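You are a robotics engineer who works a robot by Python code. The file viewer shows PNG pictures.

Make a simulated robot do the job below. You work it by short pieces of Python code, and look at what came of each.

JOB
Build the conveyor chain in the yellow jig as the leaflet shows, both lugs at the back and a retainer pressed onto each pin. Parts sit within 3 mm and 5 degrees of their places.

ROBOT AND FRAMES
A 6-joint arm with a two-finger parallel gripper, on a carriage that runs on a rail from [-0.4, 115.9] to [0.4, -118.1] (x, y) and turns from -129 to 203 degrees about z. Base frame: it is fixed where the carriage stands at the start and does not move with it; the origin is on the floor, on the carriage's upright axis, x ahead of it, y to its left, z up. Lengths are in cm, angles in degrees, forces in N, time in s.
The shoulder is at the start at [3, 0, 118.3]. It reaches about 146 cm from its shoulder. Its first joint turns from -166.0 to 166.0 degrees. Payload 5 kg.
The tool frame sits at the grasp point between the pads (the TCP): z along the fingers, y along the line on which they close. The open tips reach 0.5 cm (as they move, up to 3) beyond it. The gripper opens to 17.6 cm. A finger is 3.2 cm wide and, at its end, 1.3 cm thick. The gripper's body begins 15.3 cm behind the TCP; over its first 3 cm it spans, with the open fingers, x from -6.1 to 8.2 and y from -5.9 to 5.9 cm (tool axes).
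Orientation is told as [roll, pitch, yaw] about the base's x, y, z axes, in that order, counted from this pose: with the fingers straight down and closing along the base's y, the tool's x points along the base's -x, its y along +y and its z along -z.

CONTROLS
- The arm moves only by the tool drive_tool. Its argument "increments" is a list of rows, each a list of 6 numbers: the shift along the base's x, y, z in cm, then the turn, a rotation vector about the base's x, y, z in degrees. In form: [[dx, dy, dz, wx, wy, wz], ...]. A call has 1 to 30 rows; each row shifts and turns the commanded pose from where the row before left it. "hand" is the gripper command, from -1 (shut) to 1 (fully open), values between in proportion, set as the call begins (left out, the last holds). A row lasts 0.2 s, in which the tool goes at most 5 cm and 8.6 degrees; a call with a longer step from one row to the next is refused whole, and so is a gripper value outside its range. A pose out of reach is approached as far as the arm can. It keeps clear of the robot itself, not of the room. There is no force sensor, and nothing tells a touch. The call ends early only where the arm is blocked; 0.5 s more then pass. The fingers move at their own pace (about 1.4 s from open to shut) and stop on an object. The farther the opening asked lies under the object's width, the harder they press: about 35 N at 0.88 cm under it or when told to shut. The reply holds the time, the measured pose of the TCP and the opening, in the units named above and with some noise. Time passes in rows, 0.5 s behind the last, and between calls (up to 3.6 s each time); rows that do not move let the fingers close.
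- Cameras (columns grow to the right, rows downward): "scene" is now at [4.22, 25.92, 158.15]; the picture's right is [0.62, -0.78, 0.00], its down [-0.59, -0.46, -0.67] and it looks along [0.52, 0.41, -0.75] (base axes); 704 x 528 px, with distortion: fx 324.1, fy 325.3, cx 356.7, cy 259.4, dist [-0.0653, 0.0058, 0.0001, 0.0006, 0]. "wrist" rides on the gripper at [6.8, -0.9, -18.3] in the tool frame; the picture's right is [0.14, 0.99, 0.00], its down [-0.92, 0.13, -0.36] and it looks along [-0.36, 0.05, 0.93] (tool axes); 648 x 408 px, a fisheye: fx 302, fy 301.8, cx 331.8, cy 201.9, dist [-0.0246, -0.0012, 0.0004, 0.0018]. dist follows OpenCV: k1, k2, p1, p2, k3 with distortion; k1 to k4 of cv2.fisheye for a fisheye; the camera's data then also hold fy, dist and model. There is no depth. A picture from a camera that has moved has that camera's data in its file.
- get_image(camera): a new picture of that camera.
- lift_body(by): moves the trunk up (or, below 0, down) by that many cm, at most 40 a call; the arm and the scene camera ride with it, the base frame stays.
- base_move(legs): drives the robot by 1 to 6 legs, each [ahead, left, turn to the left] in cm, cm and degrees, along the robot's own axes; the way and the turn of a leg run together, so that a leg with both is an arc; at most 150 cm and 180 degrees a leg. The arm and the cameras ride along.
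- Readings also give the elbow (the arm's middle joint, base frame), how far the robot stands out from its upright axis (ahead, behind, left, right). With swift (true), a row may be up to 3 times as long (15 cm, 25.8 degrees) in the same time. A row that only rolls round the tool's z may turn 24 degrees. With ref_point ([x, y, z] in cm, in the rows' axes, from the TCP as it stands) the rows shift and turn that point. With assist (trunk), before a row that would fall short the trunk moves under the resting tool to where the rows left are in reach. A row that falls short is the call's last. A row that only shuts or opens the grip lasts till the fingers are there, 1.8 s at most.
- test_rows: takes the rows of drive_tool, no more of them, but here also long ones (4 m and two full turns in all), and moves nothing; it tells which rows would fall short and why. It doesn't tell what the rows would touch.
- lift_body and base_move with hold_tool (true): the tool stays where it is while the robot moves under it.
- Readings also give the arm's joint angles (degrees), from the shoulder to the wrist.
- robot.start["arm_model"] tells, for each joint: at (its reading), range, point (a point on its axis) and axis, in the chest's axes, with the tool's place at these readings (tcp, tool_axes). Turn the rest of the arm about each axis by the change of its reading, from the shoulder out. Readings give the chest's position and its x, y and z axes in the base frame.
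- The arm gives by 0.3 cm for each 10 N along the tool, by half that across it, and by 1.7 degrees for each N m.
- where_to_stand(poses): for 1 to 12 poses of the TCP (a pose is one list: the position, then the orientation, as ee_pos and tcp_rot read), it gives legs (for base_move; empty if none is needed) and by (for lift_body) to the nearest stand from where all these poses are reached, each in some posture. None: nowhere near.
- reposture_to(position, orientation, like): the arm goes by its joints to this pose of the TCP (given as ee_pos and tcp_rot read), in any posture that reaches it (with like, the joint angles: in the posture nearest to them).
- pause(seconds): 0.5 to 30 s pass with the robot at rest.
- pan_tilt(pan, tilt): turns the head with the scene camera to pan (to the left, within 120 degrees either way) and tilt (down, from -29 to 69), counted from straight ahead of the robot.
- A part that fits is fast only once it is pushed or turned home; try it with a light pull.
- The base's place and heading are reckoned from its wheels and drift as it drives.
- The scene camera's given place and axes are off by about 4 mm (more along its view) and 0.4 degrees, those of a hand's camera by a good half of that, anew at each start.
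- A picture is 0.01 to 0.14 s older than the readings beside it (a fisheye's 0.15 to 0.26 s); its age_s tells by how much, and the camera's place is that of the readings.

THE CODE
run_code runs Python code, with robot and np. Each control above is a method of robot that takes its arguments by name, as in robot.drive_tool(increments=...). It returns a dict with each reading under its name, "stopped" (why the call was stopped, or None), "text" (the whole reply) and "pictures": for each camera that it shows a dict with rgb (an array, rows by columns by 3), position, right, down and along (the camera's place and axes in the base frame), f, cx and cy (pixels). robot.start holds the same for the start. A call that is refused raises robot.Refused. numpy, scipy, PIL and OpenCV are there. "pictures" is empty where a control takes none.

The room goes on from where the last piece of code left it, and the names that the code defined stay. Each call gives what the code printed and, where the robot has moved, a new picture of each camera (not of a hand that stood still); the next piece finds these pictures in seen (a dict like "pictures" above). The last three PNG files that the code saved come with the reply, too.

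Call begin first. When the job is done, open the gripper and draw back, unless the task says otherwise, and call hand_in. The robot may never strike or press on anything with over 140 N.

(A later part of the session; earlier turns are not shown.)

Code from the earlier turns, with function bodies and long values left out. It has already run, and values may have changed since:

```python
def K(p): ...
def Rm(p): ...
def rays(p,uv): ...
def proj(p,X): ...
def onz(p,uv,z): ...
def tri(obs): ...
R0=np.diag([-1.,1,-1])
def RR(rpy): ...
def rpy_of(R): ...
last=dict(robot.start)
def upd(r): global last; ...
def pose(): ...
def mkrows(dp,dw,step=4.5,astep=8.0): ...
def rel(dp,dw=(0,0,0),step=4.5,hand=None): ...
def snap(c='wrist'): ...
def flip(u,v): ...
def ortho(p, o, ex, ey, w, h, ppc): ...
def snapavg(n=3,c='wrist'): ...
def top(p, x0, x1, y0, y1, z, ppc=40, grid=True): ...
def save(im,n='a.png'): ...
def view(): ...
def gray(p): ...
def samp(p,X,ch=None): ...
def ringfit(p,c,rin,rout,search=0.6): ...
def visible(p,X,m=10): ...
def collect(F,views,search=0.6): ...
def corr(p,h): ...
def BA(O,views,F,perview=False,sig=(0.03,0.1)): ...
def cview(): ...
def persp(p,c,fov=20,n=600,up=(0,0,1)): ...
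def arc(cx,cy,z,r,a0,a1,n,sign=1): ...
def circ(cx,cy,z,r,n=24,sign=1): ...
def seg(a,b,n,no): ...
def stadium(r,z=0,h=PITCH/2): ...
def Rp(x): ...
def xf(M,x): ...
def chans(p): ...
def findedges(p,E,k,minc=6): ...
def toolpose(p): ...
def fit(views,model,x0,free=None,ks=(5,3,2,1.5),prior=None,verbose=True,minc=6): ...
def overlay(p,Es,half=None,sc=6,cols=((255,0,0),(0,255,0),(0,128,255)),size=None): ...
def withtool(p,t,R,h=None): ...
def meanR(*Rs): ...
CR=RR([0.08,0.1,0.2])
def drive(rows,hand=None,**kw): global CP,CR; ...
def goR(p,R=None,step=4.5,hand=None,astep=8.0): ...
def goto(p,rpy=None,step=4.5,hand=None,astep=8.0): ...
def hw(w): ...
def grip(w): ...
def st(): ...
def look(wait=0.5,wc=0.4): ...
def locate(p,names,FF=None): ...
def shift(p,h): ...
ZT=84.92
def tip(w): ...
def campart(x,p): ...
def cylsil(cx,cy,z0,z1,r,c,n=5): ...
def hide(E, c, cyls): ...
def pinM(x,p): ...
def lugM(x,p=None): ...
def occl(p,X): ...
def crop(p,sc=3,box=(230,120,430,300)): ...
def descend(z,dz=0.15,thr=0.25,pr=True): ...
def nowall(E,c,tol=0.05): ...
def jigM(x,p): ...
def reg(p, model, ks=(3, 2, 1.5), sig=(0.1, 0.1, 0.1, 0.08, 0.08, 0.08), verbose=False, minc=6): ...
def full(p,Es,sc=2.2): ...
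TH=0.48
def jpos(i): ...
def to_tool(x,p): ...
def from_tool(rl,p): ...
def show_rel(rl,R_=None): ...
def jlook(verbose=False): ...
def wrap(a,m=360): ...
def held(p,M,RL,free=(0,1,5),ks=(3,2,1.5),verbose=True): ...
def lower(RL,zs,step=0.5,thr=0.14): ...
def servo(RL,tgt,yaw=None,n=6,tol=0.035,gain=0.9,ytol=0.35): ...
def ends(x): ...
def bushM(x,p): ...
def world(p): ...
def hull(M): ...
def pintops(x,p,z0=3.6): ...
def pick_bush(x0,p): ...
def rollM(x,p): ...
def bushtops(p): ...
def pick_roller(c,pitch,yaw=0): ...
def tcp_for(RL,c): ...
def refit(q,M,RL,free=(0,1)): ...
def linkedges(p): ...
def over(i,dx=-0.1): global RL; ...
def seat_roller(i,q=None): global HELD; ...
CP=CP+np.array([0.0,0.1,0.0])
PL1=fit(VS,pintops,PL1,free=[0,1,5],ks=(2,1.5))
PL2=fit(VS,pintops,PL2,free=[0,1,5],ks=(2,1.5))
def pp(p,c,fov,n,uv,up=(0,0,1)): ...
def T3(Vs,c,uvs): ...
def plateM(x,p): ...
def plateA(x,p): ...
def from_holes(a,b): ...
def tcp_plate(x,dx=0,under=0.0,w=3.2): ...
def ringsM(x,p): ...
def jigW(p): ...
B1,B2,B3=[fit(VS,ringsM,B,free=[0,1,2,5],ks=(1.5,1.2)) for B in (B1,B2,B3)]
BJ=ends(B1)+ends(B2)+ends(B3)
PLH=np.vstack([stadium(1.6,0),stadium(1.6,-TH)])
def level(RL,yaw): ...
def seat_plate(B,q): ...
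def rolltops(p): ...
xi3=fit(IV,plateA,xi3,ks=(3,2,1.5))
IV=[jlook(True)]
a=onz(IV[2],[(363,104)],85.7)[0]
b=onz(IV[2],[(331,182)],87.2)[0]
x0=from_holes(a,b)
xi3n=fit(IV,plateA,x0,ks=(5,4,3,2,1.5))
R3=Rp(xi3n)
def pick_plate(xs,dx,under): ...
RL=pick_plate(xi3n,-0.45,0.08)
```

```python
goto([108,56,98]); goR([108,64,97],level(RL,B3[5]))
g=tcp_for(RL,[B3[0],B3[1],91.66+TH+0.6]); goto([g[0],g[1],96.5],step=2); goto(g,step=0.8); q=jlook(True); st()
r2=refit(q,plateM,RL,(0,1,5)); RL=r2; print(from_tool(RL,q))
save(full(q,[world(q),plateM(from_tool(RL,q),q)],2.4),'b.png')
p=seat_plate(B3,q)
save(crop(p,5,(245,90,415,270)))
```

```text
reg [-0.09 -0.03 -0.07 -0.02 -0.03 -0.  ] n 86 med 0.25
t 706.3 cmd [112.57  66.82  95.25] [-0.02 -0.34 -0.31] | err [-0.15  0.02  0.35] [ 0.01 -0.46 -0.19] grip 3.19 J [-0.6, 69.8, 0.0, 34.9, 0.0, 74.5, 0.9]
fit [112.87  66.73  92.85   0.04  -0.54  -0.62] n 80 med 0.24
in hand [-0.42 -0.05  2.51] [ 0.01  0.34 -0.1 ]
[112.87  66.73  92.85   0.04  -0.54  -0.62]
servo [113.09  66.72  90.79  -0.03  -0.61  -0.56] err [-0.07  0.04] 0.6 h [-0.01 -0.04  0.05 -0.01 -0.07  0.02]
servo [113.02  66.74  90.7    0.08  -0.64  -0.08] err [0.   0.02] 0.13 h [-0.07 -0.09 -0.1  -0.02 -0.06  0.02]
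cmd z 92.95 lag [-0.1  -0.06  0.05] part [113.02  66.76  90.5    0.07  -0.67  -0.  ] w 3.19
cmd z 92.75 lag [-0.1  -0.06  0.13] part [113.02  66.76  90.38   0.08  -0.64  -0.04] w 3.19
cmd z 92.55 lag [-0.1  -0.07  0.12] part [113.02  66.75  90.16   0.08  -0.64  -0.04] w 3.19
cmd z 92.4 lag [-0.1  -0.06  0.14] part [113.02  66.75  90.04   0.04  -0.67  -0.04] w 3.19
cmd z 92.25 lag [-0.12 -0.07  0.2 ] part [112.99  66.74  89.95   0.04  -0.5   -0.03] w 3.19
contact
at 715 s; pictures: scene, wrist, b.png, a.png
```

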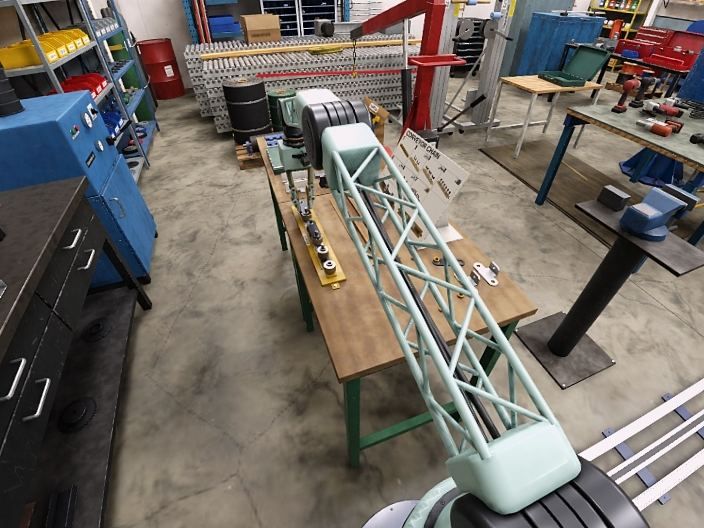

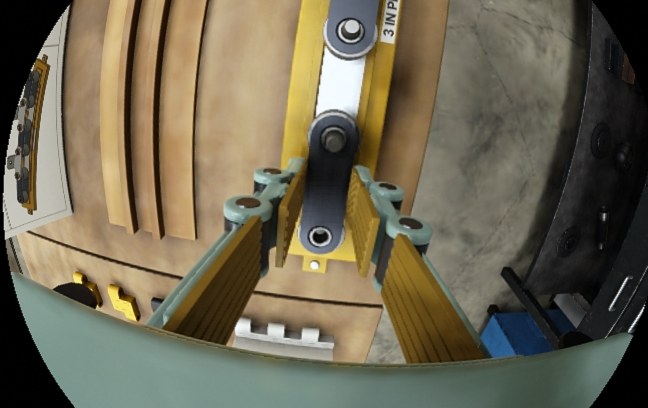

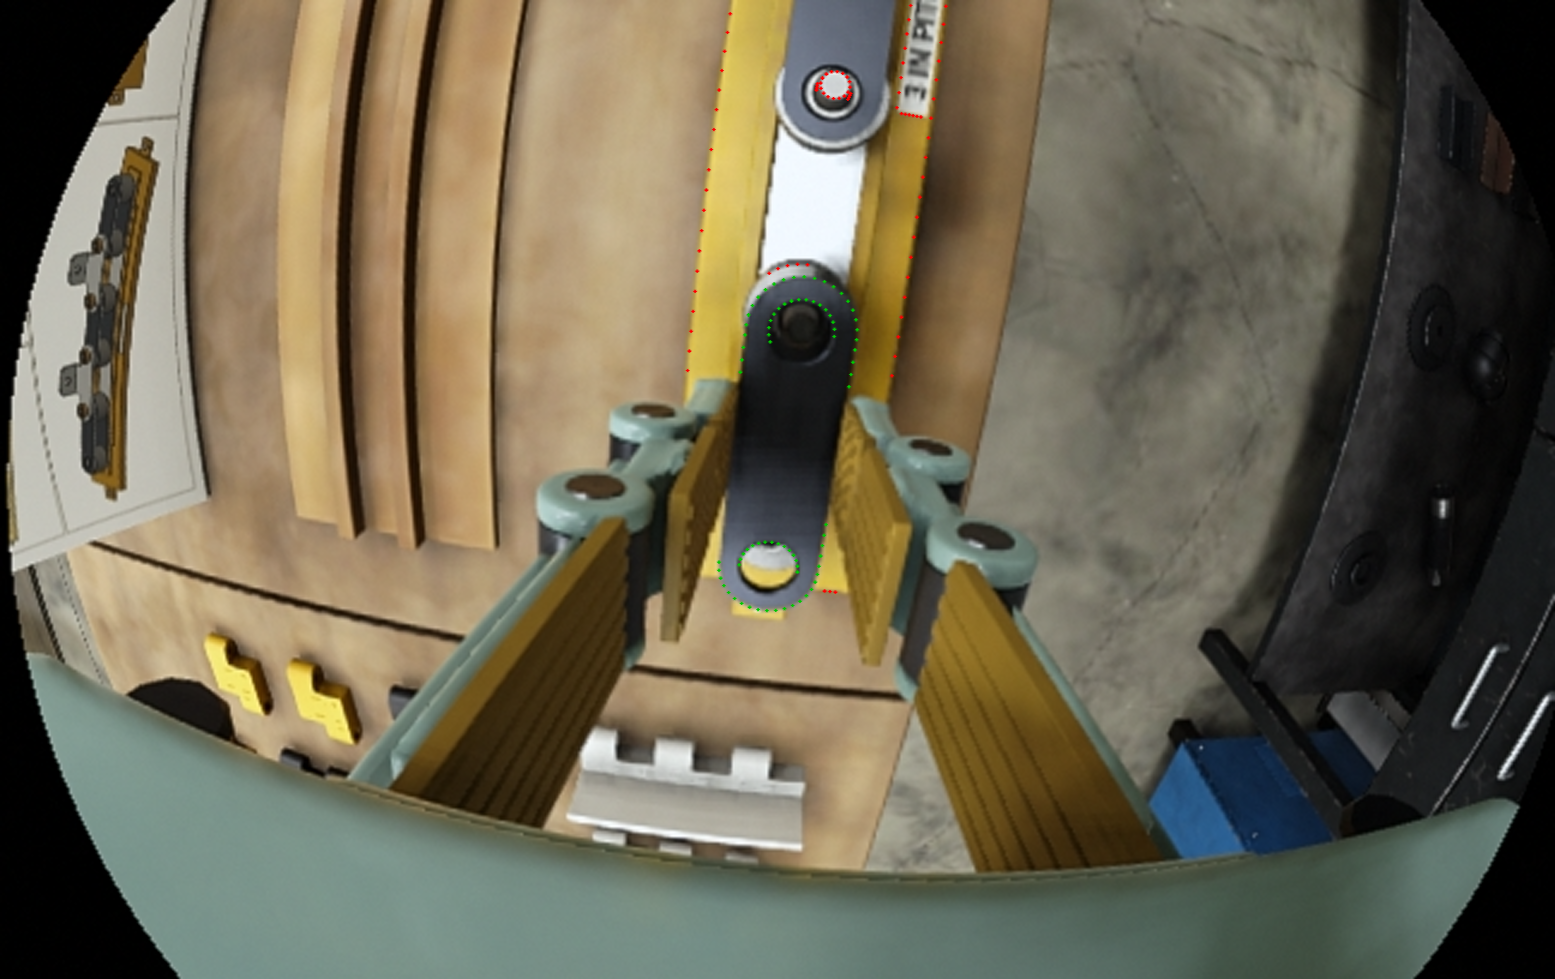

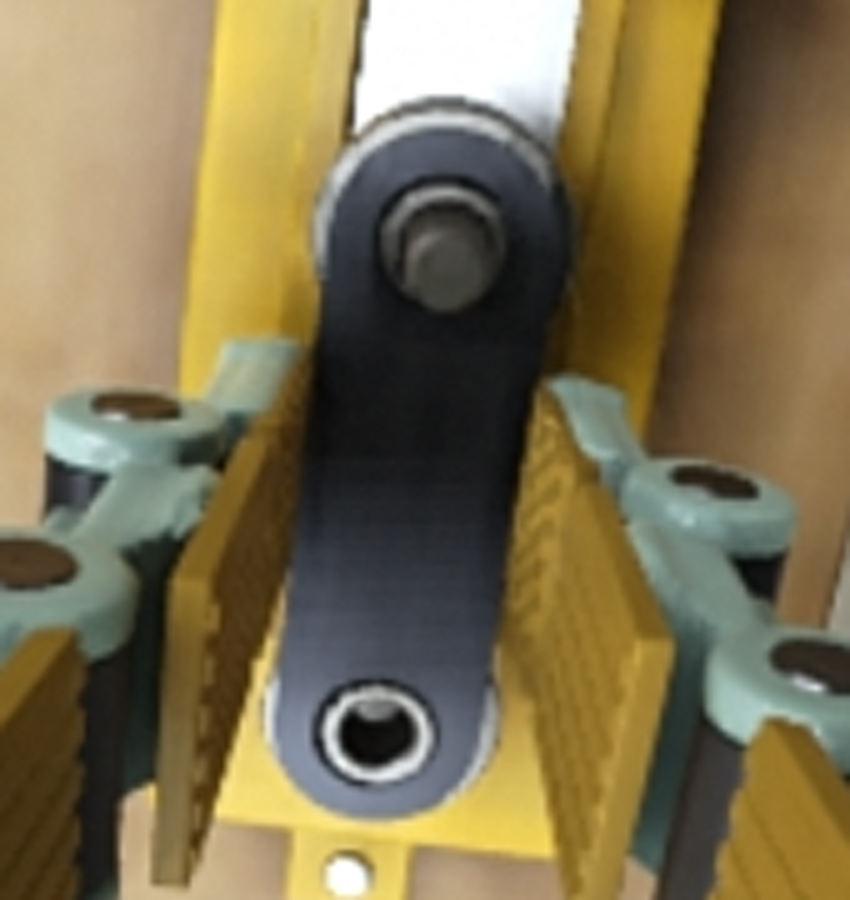

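```python
rel([0,0,-0.1]); grip(4.6); HELD=None; rel([0,0,5],step=1.5); ROLLVIS=[0,1]
goto([108,66,98]); goto([76,45,98],[0,0,0],hand=hw(8))
RV=[]
goto([72.3,31.6,93],[0,0,0]); RV.append(look())
goto([71.5,33,93],[0,-15,-90]); RV.append(look())
goto([72.3,31.6,93],[0,15,-25]); RV.append(look())
def retM(x,p):
    ro,ri=x[6:8] if len(x)>6 else RETD
    return xf(np.vstack([circ(0,0,0,ro,32),circ(0,0,0,ri,24,-1)]),x)
RETD=(.955,.58)
xr=fit(RV,retM,[72.33,31.6,86.2,0,0,0,.955,.58],free=[0,1,2,3,4,6,7],ks=(3,2,1.5))
save(np.hstack([persp(p,(72.2,31.4,86),7,520) for p in RV]))
```

```text
fit [72.38 31.64 86.24  0.12  0.52  0.    1.    0.56] n 168 med 0.27
at 728 s; pictures: scene, wrist, a.png
```

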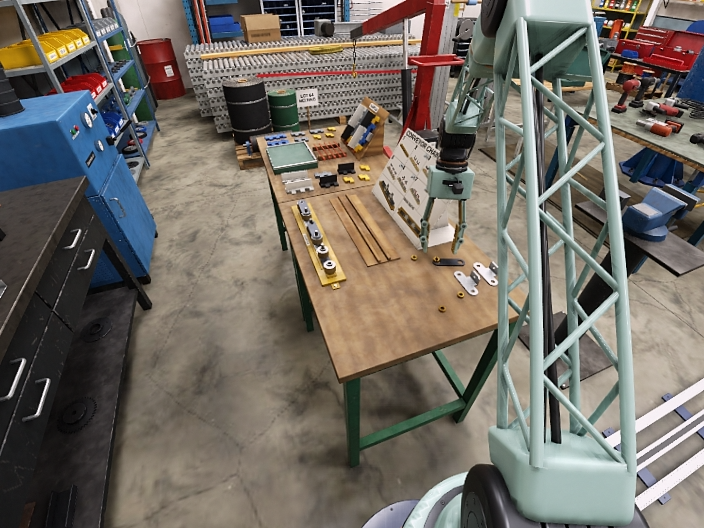

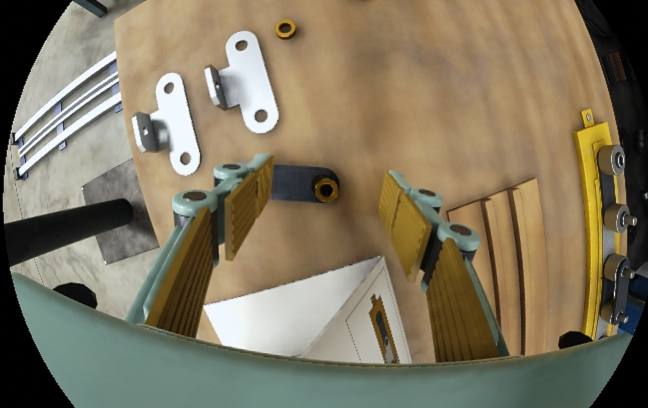

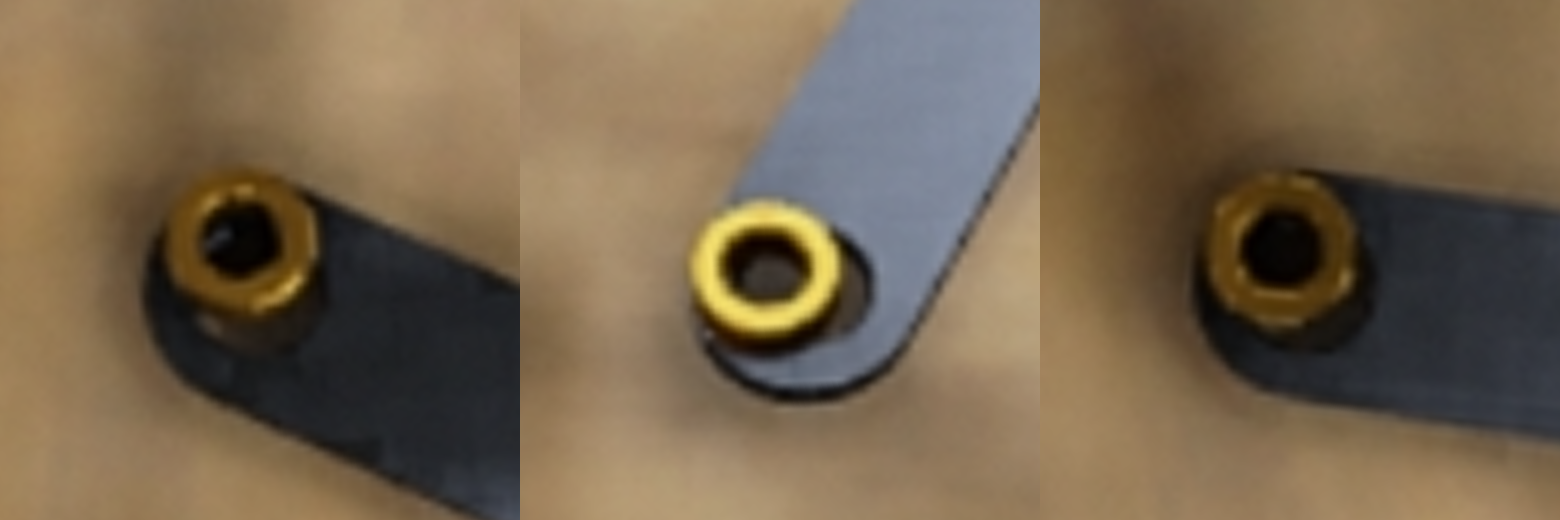

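```python
RETD=(.97,.57); RTH=0.8
def pick_ret(c,yaw=0,pitch=0,zbot=ZT,clear=0.13):
    # c: centre of the ring's top
    R=RR([0,pitch,yaw]); a=R[:,2]; hc=clear+1.6*abs(np.sin(np.radians(pitch)))
    def tcp(c): return np.array([c[0],c[1],zbot+hc])-a*tip(2.6)
    g=tcp(c); goR(g+[0,0,4],R,hand=hw(3.0),step=3); grip(3.0); goR(g+[0,0,1.2],step=1); p=look(wc=0); st()
    x=fit([p],retM,[c[0],c[1],zbot+RTH,0,0,0],free=[0,1],ks=(4,3,2,1.5))
    lag=toolpose(p)[0]-CP; lag[2]=np.clip(lag[2],0.08,0.2)
    goR(tcp(x)-lag,step=0.4); p0=look(wc=0); x=fit([p0],retM,x,free=[0,1],ks=(3,2,1.5)); st()
    d=tcp(x)-toolpose(p0)[0]; print('off',d); assert np.abs(d[:2]).max()<0.3
    grip(0); p1=look(wc=0); st(); assert 1.6<last['grip_width']<2.2
    x=fit([p1],retM,x,free=[0,1],ks=(3,2,1.5)); RL=to_tool(x,p1); show_rel(RL)
    rel([0,0,2],step=0.7); p2=look()
    save(np.hstack([crop(p,6,(285,135,375,225)) for p in (p0,p1,p2)]))
    return RL
RL=pick_ret(xr[:3],20,0,ZT+TH)
```

```text
t 731.6 cmd [72.38 31.64 89.66] [ 0.  0. 20.] | err [-0.07  0.04  0.18] [ 0.32 -0.31  0.  ] grip 3.05 J [26.2, 44.9, 0.0, 103.7, 0.6, 31.2, -46.9]
fit [72.45 31.68 86.2   0.    0.    0.  ] n 56 med 0.44
fit [72.48 31.66 86.2   0.    0.    0.  ] n 56 med 0.33
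t 733.1 cmd [72.53 31.61 88.29] [ 0.  0. 20.] | err [-0.12  0.06  0.24] [ 0.23 -0.34  0.  ] grip 3.05 J [26.2, 45.9, 0.0, 103.6, 0.6, 30.3, -46.9]
off [ 0.01  0.04 -0.01]
t 734.4 cmd [72.53 31.61 88.29] [ 0.  0. 20.] | err [-0.12  0.06  0.24] [ 0.23 -0.34  0.  ] grip 1.98 J [26.2, 45.9, 0.0, 103.6, 0.6, 30.3, -46.9]
fit [72.49 31.56 86.2   0.    0.    0.  ] n 46 med 0.45
in hand [ 0.02 -0.07  2.27] [ -0.22   0.37 -19.95]
at 736 s; pictures: scene, wrist, a.png
```

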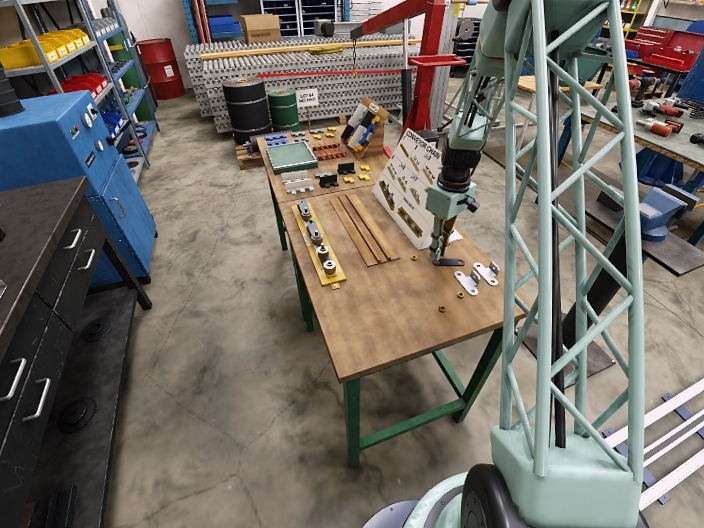

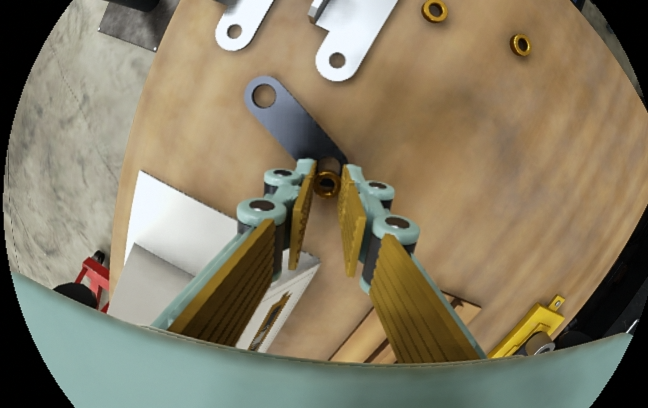

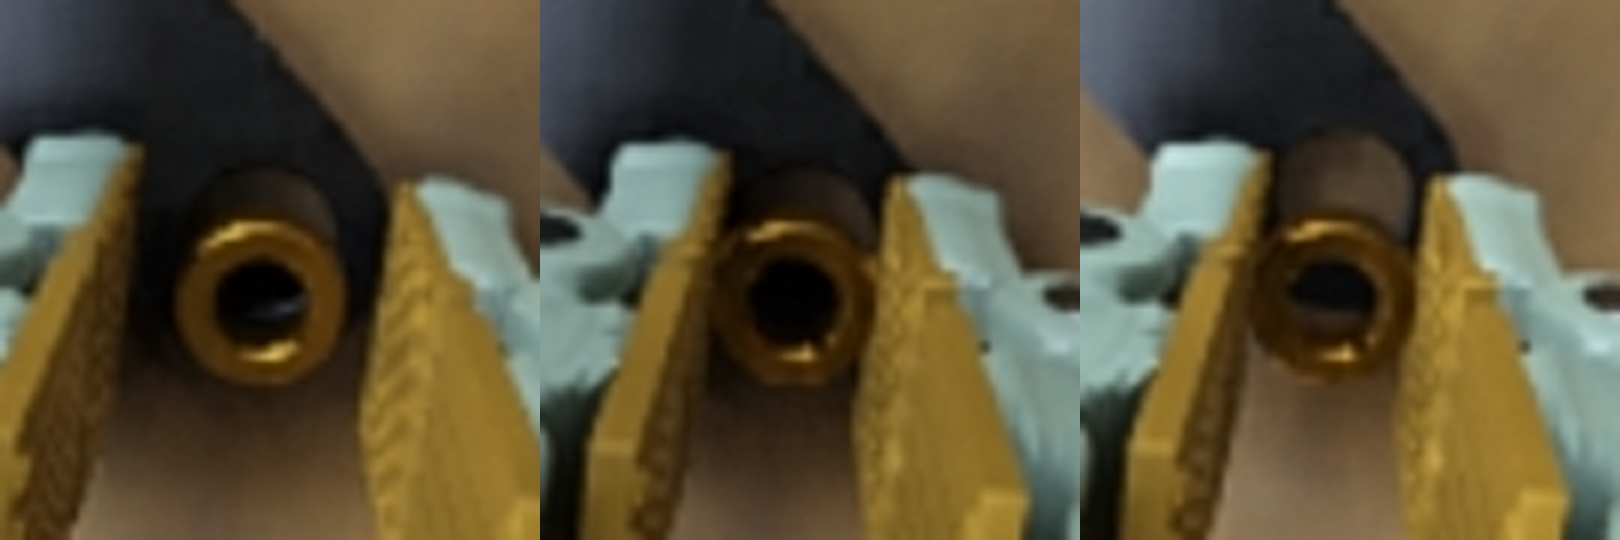

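```python
goto([72,33,93]); goto([70,48,92],[0,0,0]); goto([70,48,88.3],step=1); o=descend(87.65,dz=0.12,thr=0.33)
rel([0,0,0.08]); grip(3.2); rel([0,0,4],step=1.5)
goto([70.5,28,95],[0,0,68.1],hand=hw(6)); p=look()
xi1=fit([p],plateM,[70.46,27.78,ZT+TH-0.04,0,0,68.1],free=[0,1,5],ks=(4,3,2,1.5))
RL=pick_plate(xi1,0,-0.02); HELD=hull(PLH)
```

```text
88.18 [-0.04  0.07  0.18] [-0.05 -0.4  -0.04] 1.98
88.06 [-0.11  0.08  0.23] [-0.08 -0.51 -0.01] 1.98
87.94 [-0.05  0.05  0.2 ] [-0.08 -0.56 -0.06] 1.98
87.82 [-0.17  0.09  0.21] [-0.12 -0.51 -0.04] 1.98
87.7 [-0.19  0.1   0.3 ] [-0.11 -0.51 -0.03] 1.98
87.65 [-0.18  0.1   0.35] [-0.1  -0.51 -0.04] 1.98
fit [70.53 27.77 85.36  0.    0.   68.18] n 113 med 0.18
t 749.8 cmd [70.53 27.77 88.46] [ 0.    0.   68.18] | err [-0.1  -0.    0.13] [ 0.19 -0.07 -0.08] grip 4.16 J [29.4, 45.9, 0.0, 103.4, 0.4, 30.7, -97.8]
fit [70.54 27.81 85.46  0.    0.   68.3 ] n 105 med 0.17
in hand [-0.09 -0.07  3.14] [-0.04  0.18  0.25]
[ 0.06  0.08 -0.64]
t 751.1 cmd [70.58 27.85 87.82] [ 0.    0.   68.18] | err [-0.13 -0.02  0.18] [ 0.19 -0.07 -0.08] grip 4.16 J [29.3, 46.4, 0.0, 103.4, 0.4, 30.3, -97.7]
fit [70.48 27.84 85.45  0.    0.   68.31] n 103 med 0.19
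in hand [ 0.01 -0.01  2.53] [-0.    0.2   0.28]
t 752.6 cmd [70.58 27.85 87.82] [ 0.    0.   68.18] | err [-0.14 -0.02  0.18] [ 0.19 -0.07 -0.08] grip 3.22 J [29.3, 46.4, 0.0, 103.4, 0.4, 30.3, -97.7]
fit [70.51 27.82 85.45  0.    0.   67.72] n 80 med 0.22
in hand [ 0.   -0.06  2.53] [-0.01  0.19 -0.31]
fit [70.56 27.82 87.84  0.    0.01 67.81] n 82 med 0.23
in hand [-0.01 -0.07  2.57] [-0.01  0.19 -0.22]
at 754 s; pictures: scene, wrist, a.png
```

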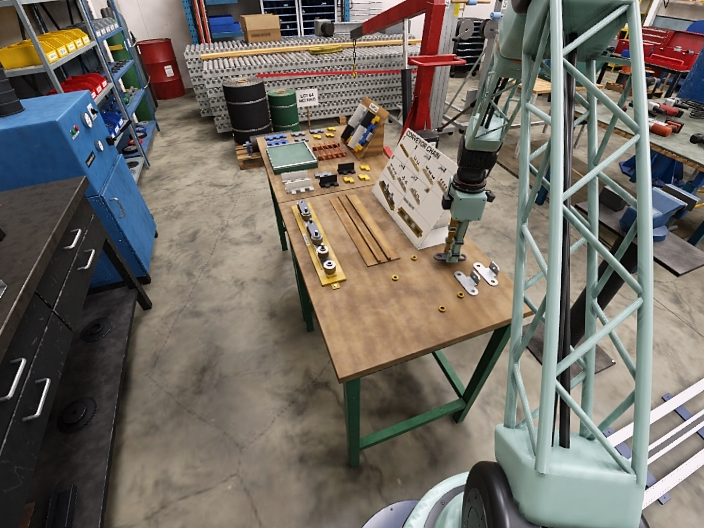

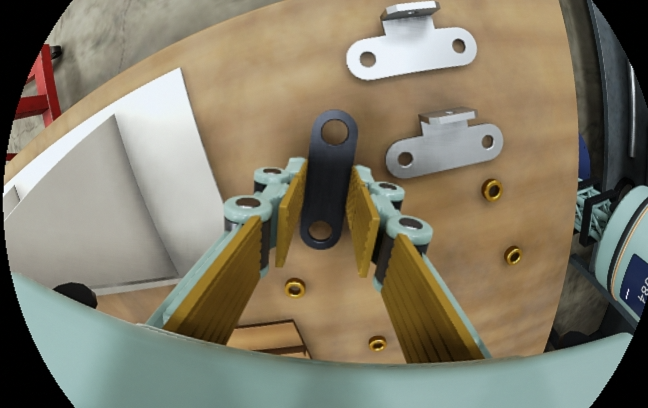

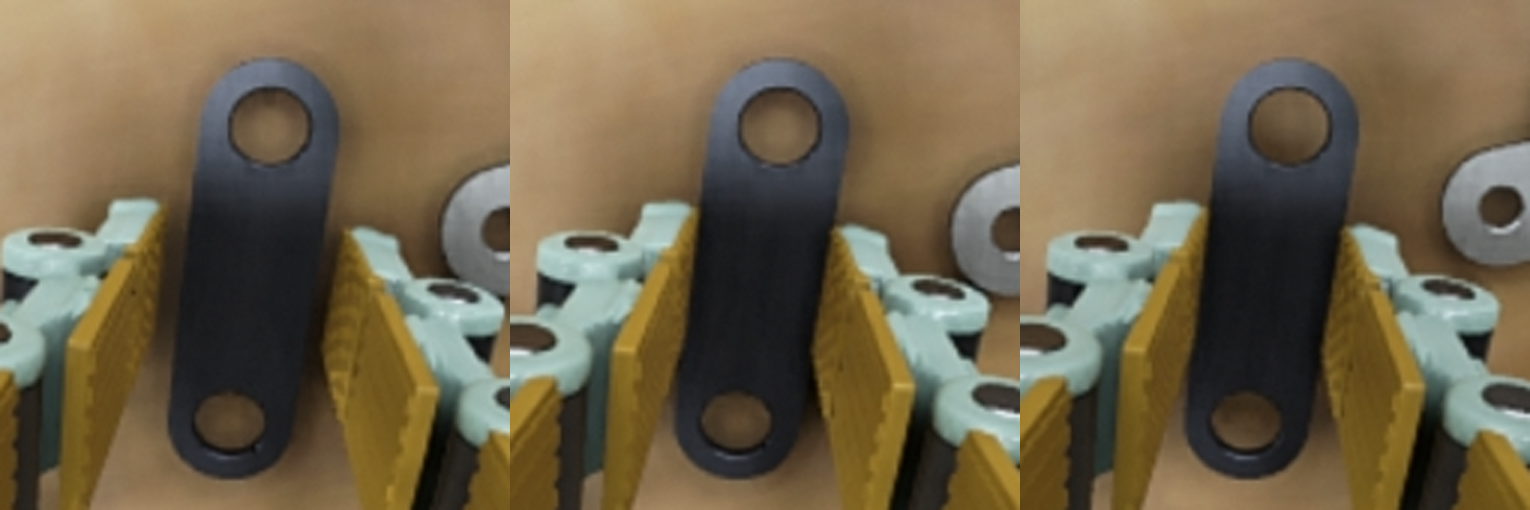

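```python
goto([70,32,97],step=3); goR([76,55,97],level(RL,B1[5]),step=3)
g=tcp_for(RL,[B1[0],B1[1],91.66+TH+0.6]); goto([g[0],g[1],97],step=3); goto(g,step=0.8); q=jlook(True); st()
RL=refit(q,plateM,RL,(0,1,5)); print(from_tool(RL,q))
p=seat_plate(B1,q)
save(crop(p,5,(245,90,415,270)))
```

```text
reg [ 0.02  0.13 -0.03  0.03 -0.    0.02] n 166 med 0.23
t 760.4 cmd [82.63 66.8  95.29] [ 0.01 -0.19  0.6 ] | err [0.02 0.06 0.16] [-0.   -0.51  0.3 ] grip 3.22 J [-0.8, 42.2, 0.0, 99.9, -0.1, 37.1, 0.0]
fit [82.73 66.9  92.83  0.01 -0.55  0.38] n 77 med 0.24
in hand [-0.05 -0.07  2.55] [-0.01  0.19 -0.44]
[82.73 66.9  92.83  0.01 -0.55  0.38]
servo [82.65 66.72 90.73  0.02 -0.54  0.37] err [-0.01  0.02] 0.0 h [-0.02  0.12 -0.01  0.    0.02  0.05]
cmd z 93.01 lag [0.01 0.14 0.04] part [82.64 66.71 90.5   0.01 -0.56  0.37] w 3.22
cmd z 92.81 lag [0.01 0.14 0.03] part [82.64 66.72 90.3   0.01 -0.65  0.37] w 3.22
cmd z 92.61 lag [0.02 0.14 0.04] part [82.64 66.72 90.11 -0.   -0.53  0.35] w 3.22
cmd z 92.46 lag [0.02 0.14 0.08] part [82.64 66.72 89.99 -0.08 -0.52  0.38] w 3.22
cmd z 92.31 lag [0.03 0.14 0.22] part [82.65 66.72 89.98 -0.02 -0.24  0.36] w 3.22
contact
at 767 s; pictures: scene, wrist, a.png
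```

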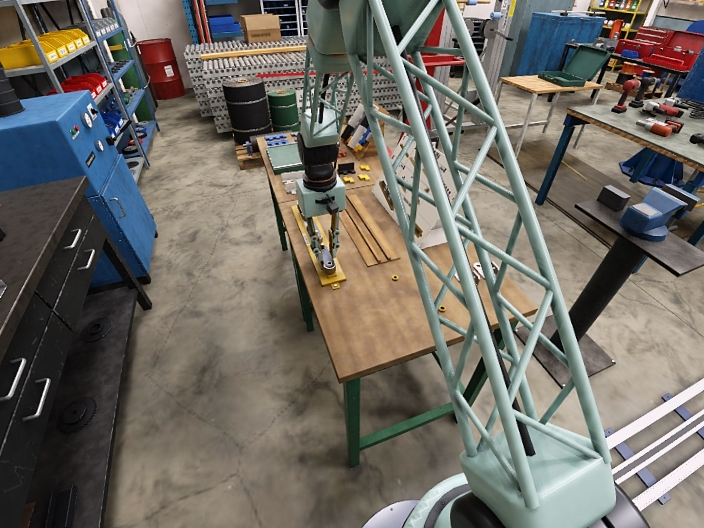

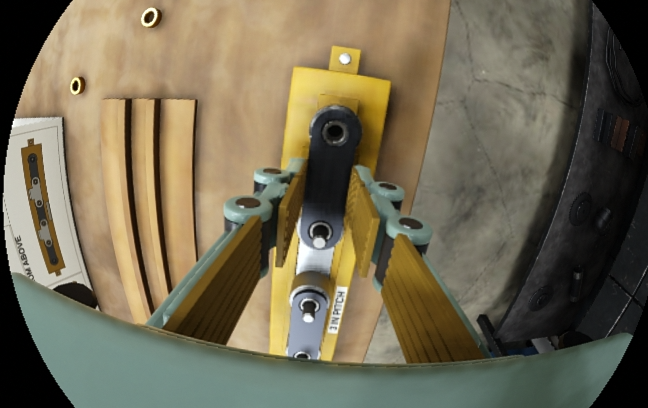

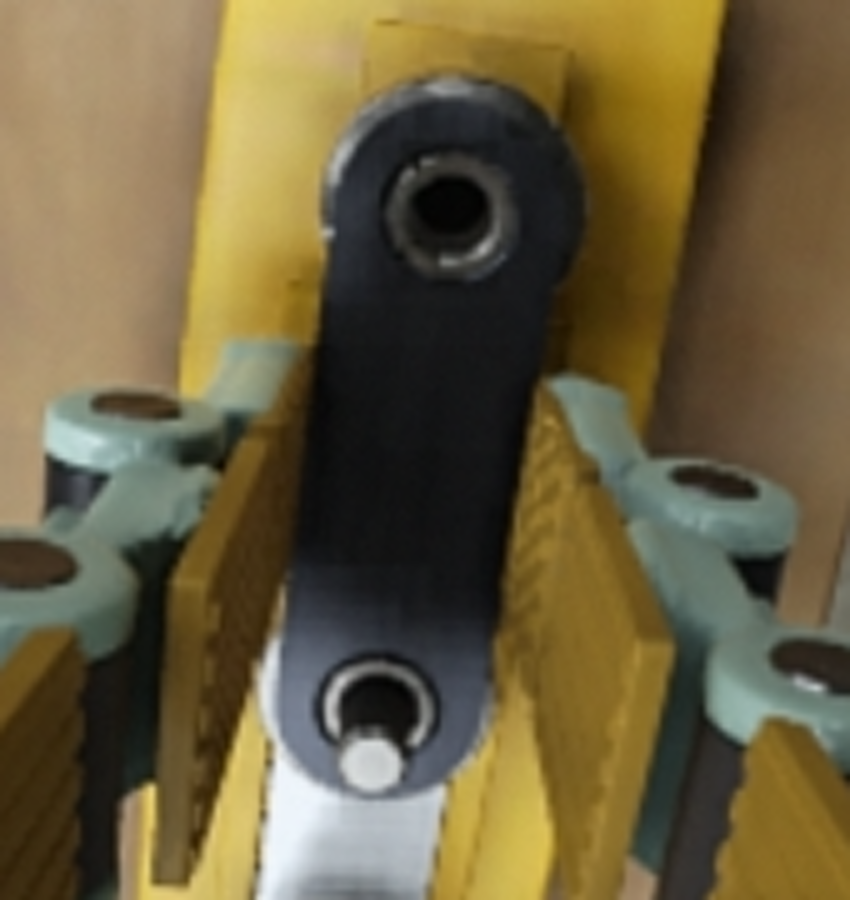

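```python
rel([0,0,0.05]); grip(4.6); HELD=None; rel([0,0,6],step=1.5)
WORLD=[jigW]; VS=[]
goto([88,65.5,98],[0,0,0],hand=1); VS.append(jlook())
goto([100,65.5,98]); VS.append(jlook())
goto([110,65.5,98]); VS.append(jlook())
goto([105,66.7,98],[0,0,-90]); VS.append(jlook())
goto([98,72,97],[0,-45,-90]); VS.append(jlook())
goto([90,66.7,98],[0,0,-90]); VS.append(jlook())
PL1=fit(VS,pintops,PL1,free=[0,1,5],ks=(2,1.5)); PL2=fit(VS,pintops,PL2,free=[0,1,5],ks=(2,1.5))
IP=[fit(VS,plateM,[B[0],B[1],89.95,0,0,B[5]],ks=(2,1.5)) for B in (B1,B2,B3)]
save(persp(VS[4],(97.8,66.7,89),50,1600)[550:1050])
```

```text
fit [90.23 66.74 86.58  0.    0.    0.19] n 217 med 0.3
fit [105.44  66.8   86.58   0.     0.    -0.01] n 261 med 0.35
fit [82.59 66.75 90.04  0.5  -0.75  1.07] n 345 med 0.33
fit [97.83 66.79 90.07  2.18  0.98 -0.17] n 485 med 0.37
fit [113.08  66.76  90.01  -0.64   0.78  -0.39] n 417 med 0.31
at 783 s; pictures: scene, wrist, a.png
```

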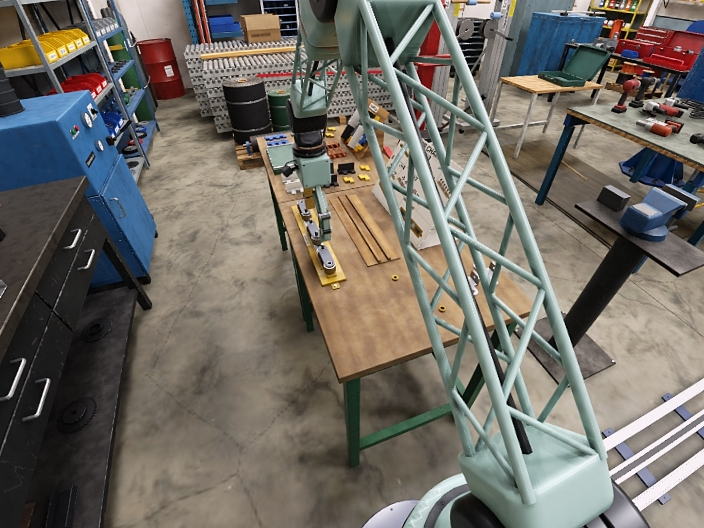

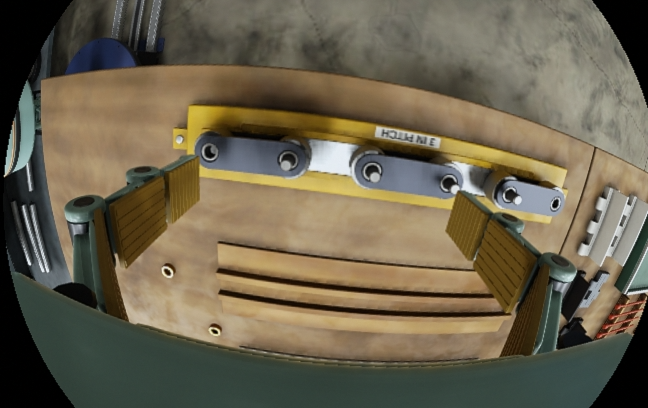

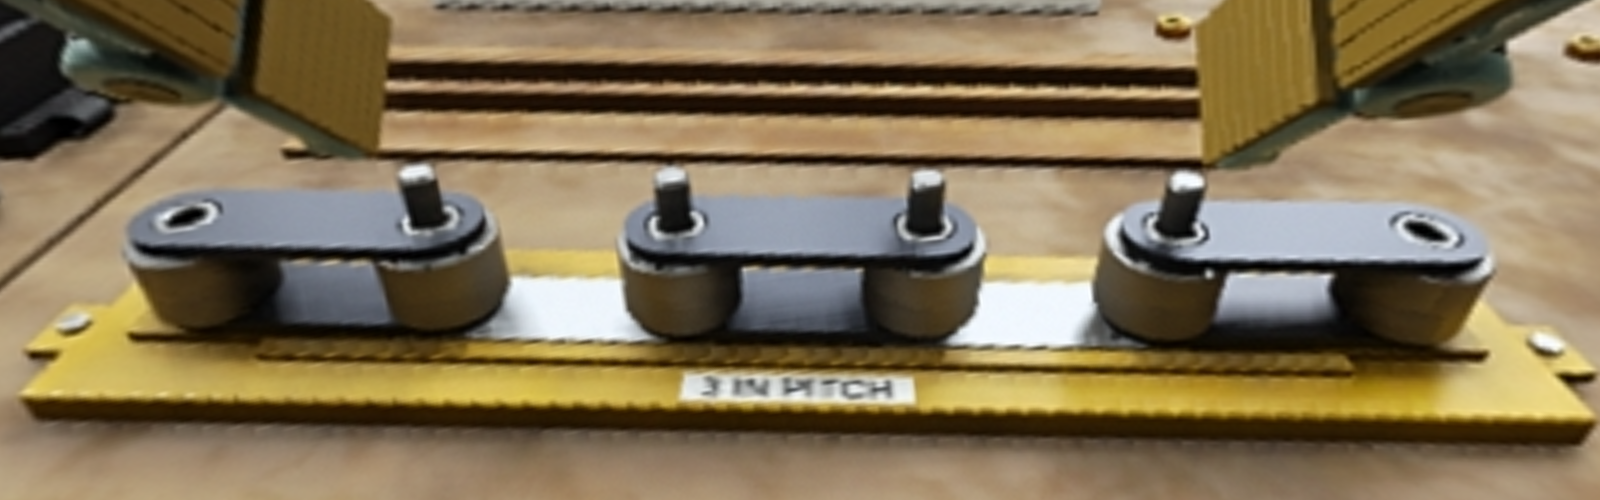

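```python
def plateouts(p):
    out=[]
    for x in IP:
        x=x.copy(); x[2]=90.0; x[3:5]=0; out.append(xf(nowall(stadium(1.59),campart(x,p),0.1),x))
    return hide(np.vstack(out),p['position'],[(b[0],b[1],90,91.7,.55) for b in BJ[1:5]])
IP=[fit(VS,plateM,[x[0],x[1],90.0,0,0,x[5]],free=[0,1,5],ks=(2,1.5)) for x in IP]
WORLD=[jigW,lambda p:pintops(PL1,p,3.9),lambda p:pintops(PL2,p,3.9),plateouts]
def pick_lug(c):
    goto([c[0],c[1]-0.8,97],[0,0,0],hand=hw(5.9)); goto([c[0],c[1]-0.8,93],step=2); p=look(wc=0)
    x=fit([p],lugM,[c[0],c[1],ZT+TH,0,0,0],free=[0,1,5],ks=(6,4,3,2,1.5))
    g=x[:3]+Rp(x)@[0,-0.8,tip(4.8)-TH+0.03]
    goR(g+[0,0,0.6],Rp(x)@R0,step=1); p0=look(wc=0); st()
    x=fit([p0],lugM,x,free=[0,1,5],ks=(3,2,1.5)); fit([p0],lugM,x,free=[0,1,2,5],ks=(2,1.5)); rl=to_tool(x,p0); show_rel(rl)
    d=CR@(rl[0]-[0,0.8-0.06,tip(4.8)-TH+0.03]); print(d); assert np.abs(d[:2]).max()<0.4
    rel([d[0],d[1],87.82-CP[2]],step=0.4); p0=look(wc=0); st()
    grip(0); p1=look(wc=0); st(); x[2]=toolpose(p1)[0][2]-2.55; x=fit([p1],lugM,x,free=[0,1,5],ks=(3,2,1.5)); RL=to_tool(x,p1); show_rel(RL)
    rel([0,0,2.5],step=0.8); p2=look(); x=held(p2,lugM,RL,free=(0,1,2,3,4,5),ks=(2,1.5)); show_rel(to_tool(x,p2))
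    save(np.hstack([crop(p0,3,(245,90,415,260)),crop(p1,3,(245,90,415,260)),overlay(p2,lugM(x,p2),size=510)]))
    return RL
goto([70,45,98],[0,0,-20]); RL=pick_lug([60.35,28.0])
```

```text
fit [82.58 66.74 90.    0.    0.    0.9 ] n 341 med 0.34
fit [97.82 66.79 90.    0.    0.   -0.01] n 476 med 0.39
fit [113.08  66.76  90.     0.     0.    -0.37] n 421 med 0.36
fit [60.36 27.95 85.4   0.    0.   -0.25] n 121 med 0.21
t 789.8 cmd [60.36 27.15 88.55] [ 0.    0.   -0.25] | err [0.   0.06 0.22] [-0.2  -0.4  -0.15] grip 5.87 J [33.8, 41.7, 0.0, 115.4, 0.1, 22.4, -33.6]
fit [60.4  28.05 85.4   0.    0.   -0.4 ] n 119 med 0.21
fit [60.41 28.05 85.36  0.    0.   -0.41] n 119 med 0.19
in hand [-0.01  0.8   3.28] [0.22 0.41 0.02]
[ 0.    0.06 -0.73]
t 791.0 cmd [60.36 27.2  87.82] [ 0.    0.   -0.25] | err [-0.08  0.16  0.24] [-0.2  -0.5  -0.15] grip 5.87 J [33.7, 42.2, 0.0, 115.6, 0.1, 21.7, -33.5]
t 792.6 cmd [60.36 27.2  87.82] [ 0.    0.   -0.25] | err [-0.09  0.16  0.25] [-0.3  -0.4   0.05] grip 4.88 J [33.7, 42.2, 0.0, 115.6, -0.1, 21.7, -33.4]
fit [60.38 28.1  85.5   0.    0.   -0.48] n 102 med 0.23
in hand [-0.05  0.77  2.55] [ 0.33  0.39 -0.21]
fit [60.42 28.05 87.8   1.59 -0.58 -0.64] n 102 med 0.21
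in hand [-0.06  0.77  2.65] [ 1.9  -0.15 -0.29]
at 794 s; pictures: scene, wrist, a.png
```

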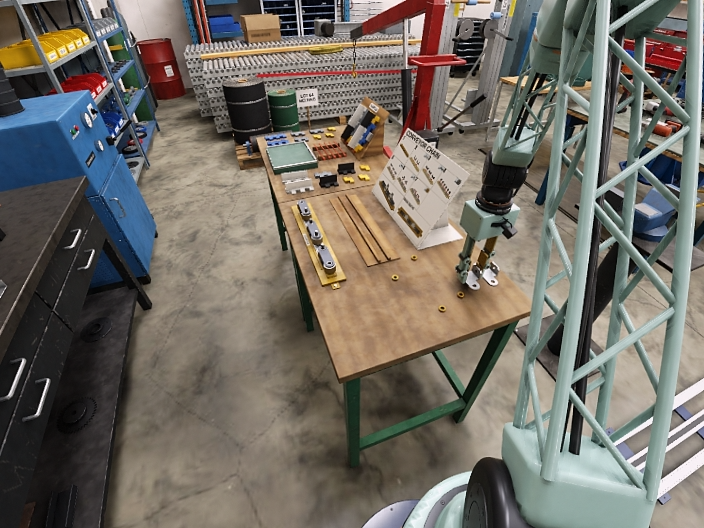

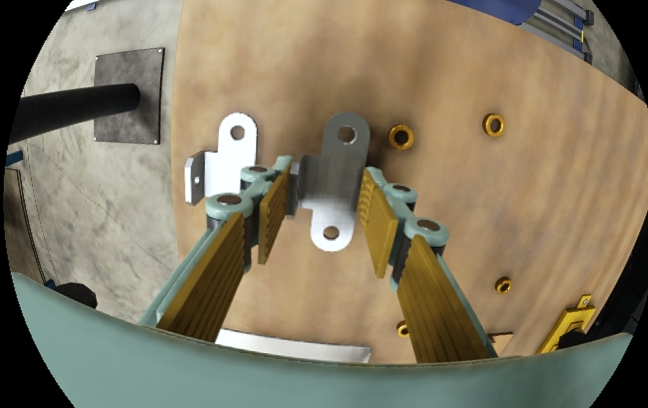

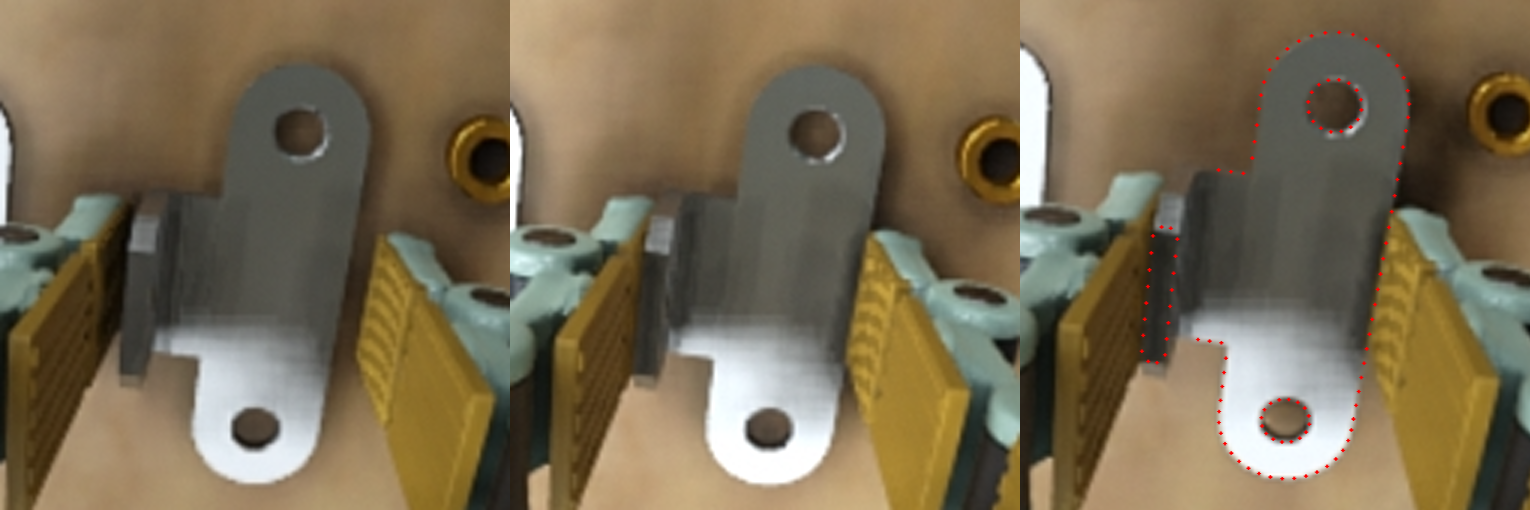

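```python
LUGH=np.vstack([stadium(1.6,0),stadium(1.6,-TH),seg((-2,-3.2,0),(2,-3.2,0),2,(0,1,0)),seg((-2,-3.2,3),(2,-3.2,3),2,(0,1,0))]); HELD=hull(LUGH)
def seat_lug(PL):
    global RL
    RL=(np.array([RL[0][0]-0.01,RL[0][1],2.6]),RL[1])
    goto([CP[0],CP[1],97],step=2); goR([75,55,97.5],level(RL,PL[5]),step=3)
    g=tcp_for(RL,[PL[0],PL[1],92.5]); goto([g[0],g[1],97.5],step=3); goto(g,step=0.8); q=jlook(True); st()
    RL=refit(q,lugM,RL,(0,1,5))
    save(full(q,[world(q),lugM(from_tool(RL,q),q)],2.4),'b.png')
    p,x=servo(RL,PL,PL[5],tol=0.045,gain=0.75,n=8)
    p=lower(RL,[-0.25,-0.2,-0.2,-0.3])
    if from_tool(RL,p)[2]<91.85:
        z=from_tool(RL,p)[2]; p=lower(RL,[-0.5,90.7-z+0.5,-0.15,-0.12,-0.12])
    save(crop(p,5,(245,90,415,270)))
    return p
p=seat_lug(PL2)
```

```text
reg [-0.04  0.05  0.09  0.01 -0.03 -0.  ] n 232 med 0.25
t 802.6 cmd [105.37  66.04  95.1 ] [-0.33 -0.39  0.2 ] | err [-0.03  0.04  0.2 ] [-0.27 -0.42 -0.1 ] grip 4.88 J [-0.4, 59.9, 0.0, 58.2, -0.6, 61.1, 0.5]
fit [105.39  66.9   92.69  -0.18  -0.49  -0.18] n 100 med 0.2
in hand [-0.07  0.78  2.6 ] [ 0.33  0.39 -0.25]
servo [105.39  66.91  92.62  -0.18  -0.49  -0.17] err [ 0.06 -0.11] 0.16 h [-0.03  0.05  0.02  0.02 -0.03  0.  ]
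servo [105.44  66.81  92.69  -0.12  -0.44  -0.17] err [ 0.   -0.01] 0.15 h [ 0.02  0.06  0.04  0.01 -0.03 -0.03]
cmd z 94.85 lag [-0.06  0.1   0.17] part [105.46  66.82  92.42  -0.19  -0.44  -0.15] w 4.88
cmd z 94.65 lag [-0.05  0.1   0.21] part [105.47  66.81  92.26  -0.15  -0.41  -0.15] w 4.88
cmd z 94.45 lag [-0.06  0.1   0.14] part [105.46  66.81  91.99  -0.15  -0.44  -0.17] w 4.88
cmd z 94.15 lag [-0.08  0.1   0.11] part [105.43  66.82  91.66  -0.18  -0.39  -0.14] w 4.88
cmd z 93.65 lag [-0.09  0.1   0.14] part [105.43  66.82  91.18  -0.14  -0.39  -0.16] w 4.88
cmd z 93.2 lag [-0.09  0.1   0.13] part [105.43  66.81  90.72  -0.19  -0.4   -0.18] w 4.88
cmd z 93.05 lag [-0.08  0.1   0.13] part [105.44  66.81  90.57  -0.16  -0.42  -0.18] w 4.88
cmd z 92.93 lag [-0.09  0.1   0.21] part [105.43  66.81  90.53  -0.14  -0.38  -0.19] w 4.88
cmd z 92.81 lag [-0.08  0.1   0.33] part [105.43  66.81  90.53  -0.09  -0.18  -0.18] w 4.88
contact
at 814 s; pictures: scene, wrist, b.png, a.png
```

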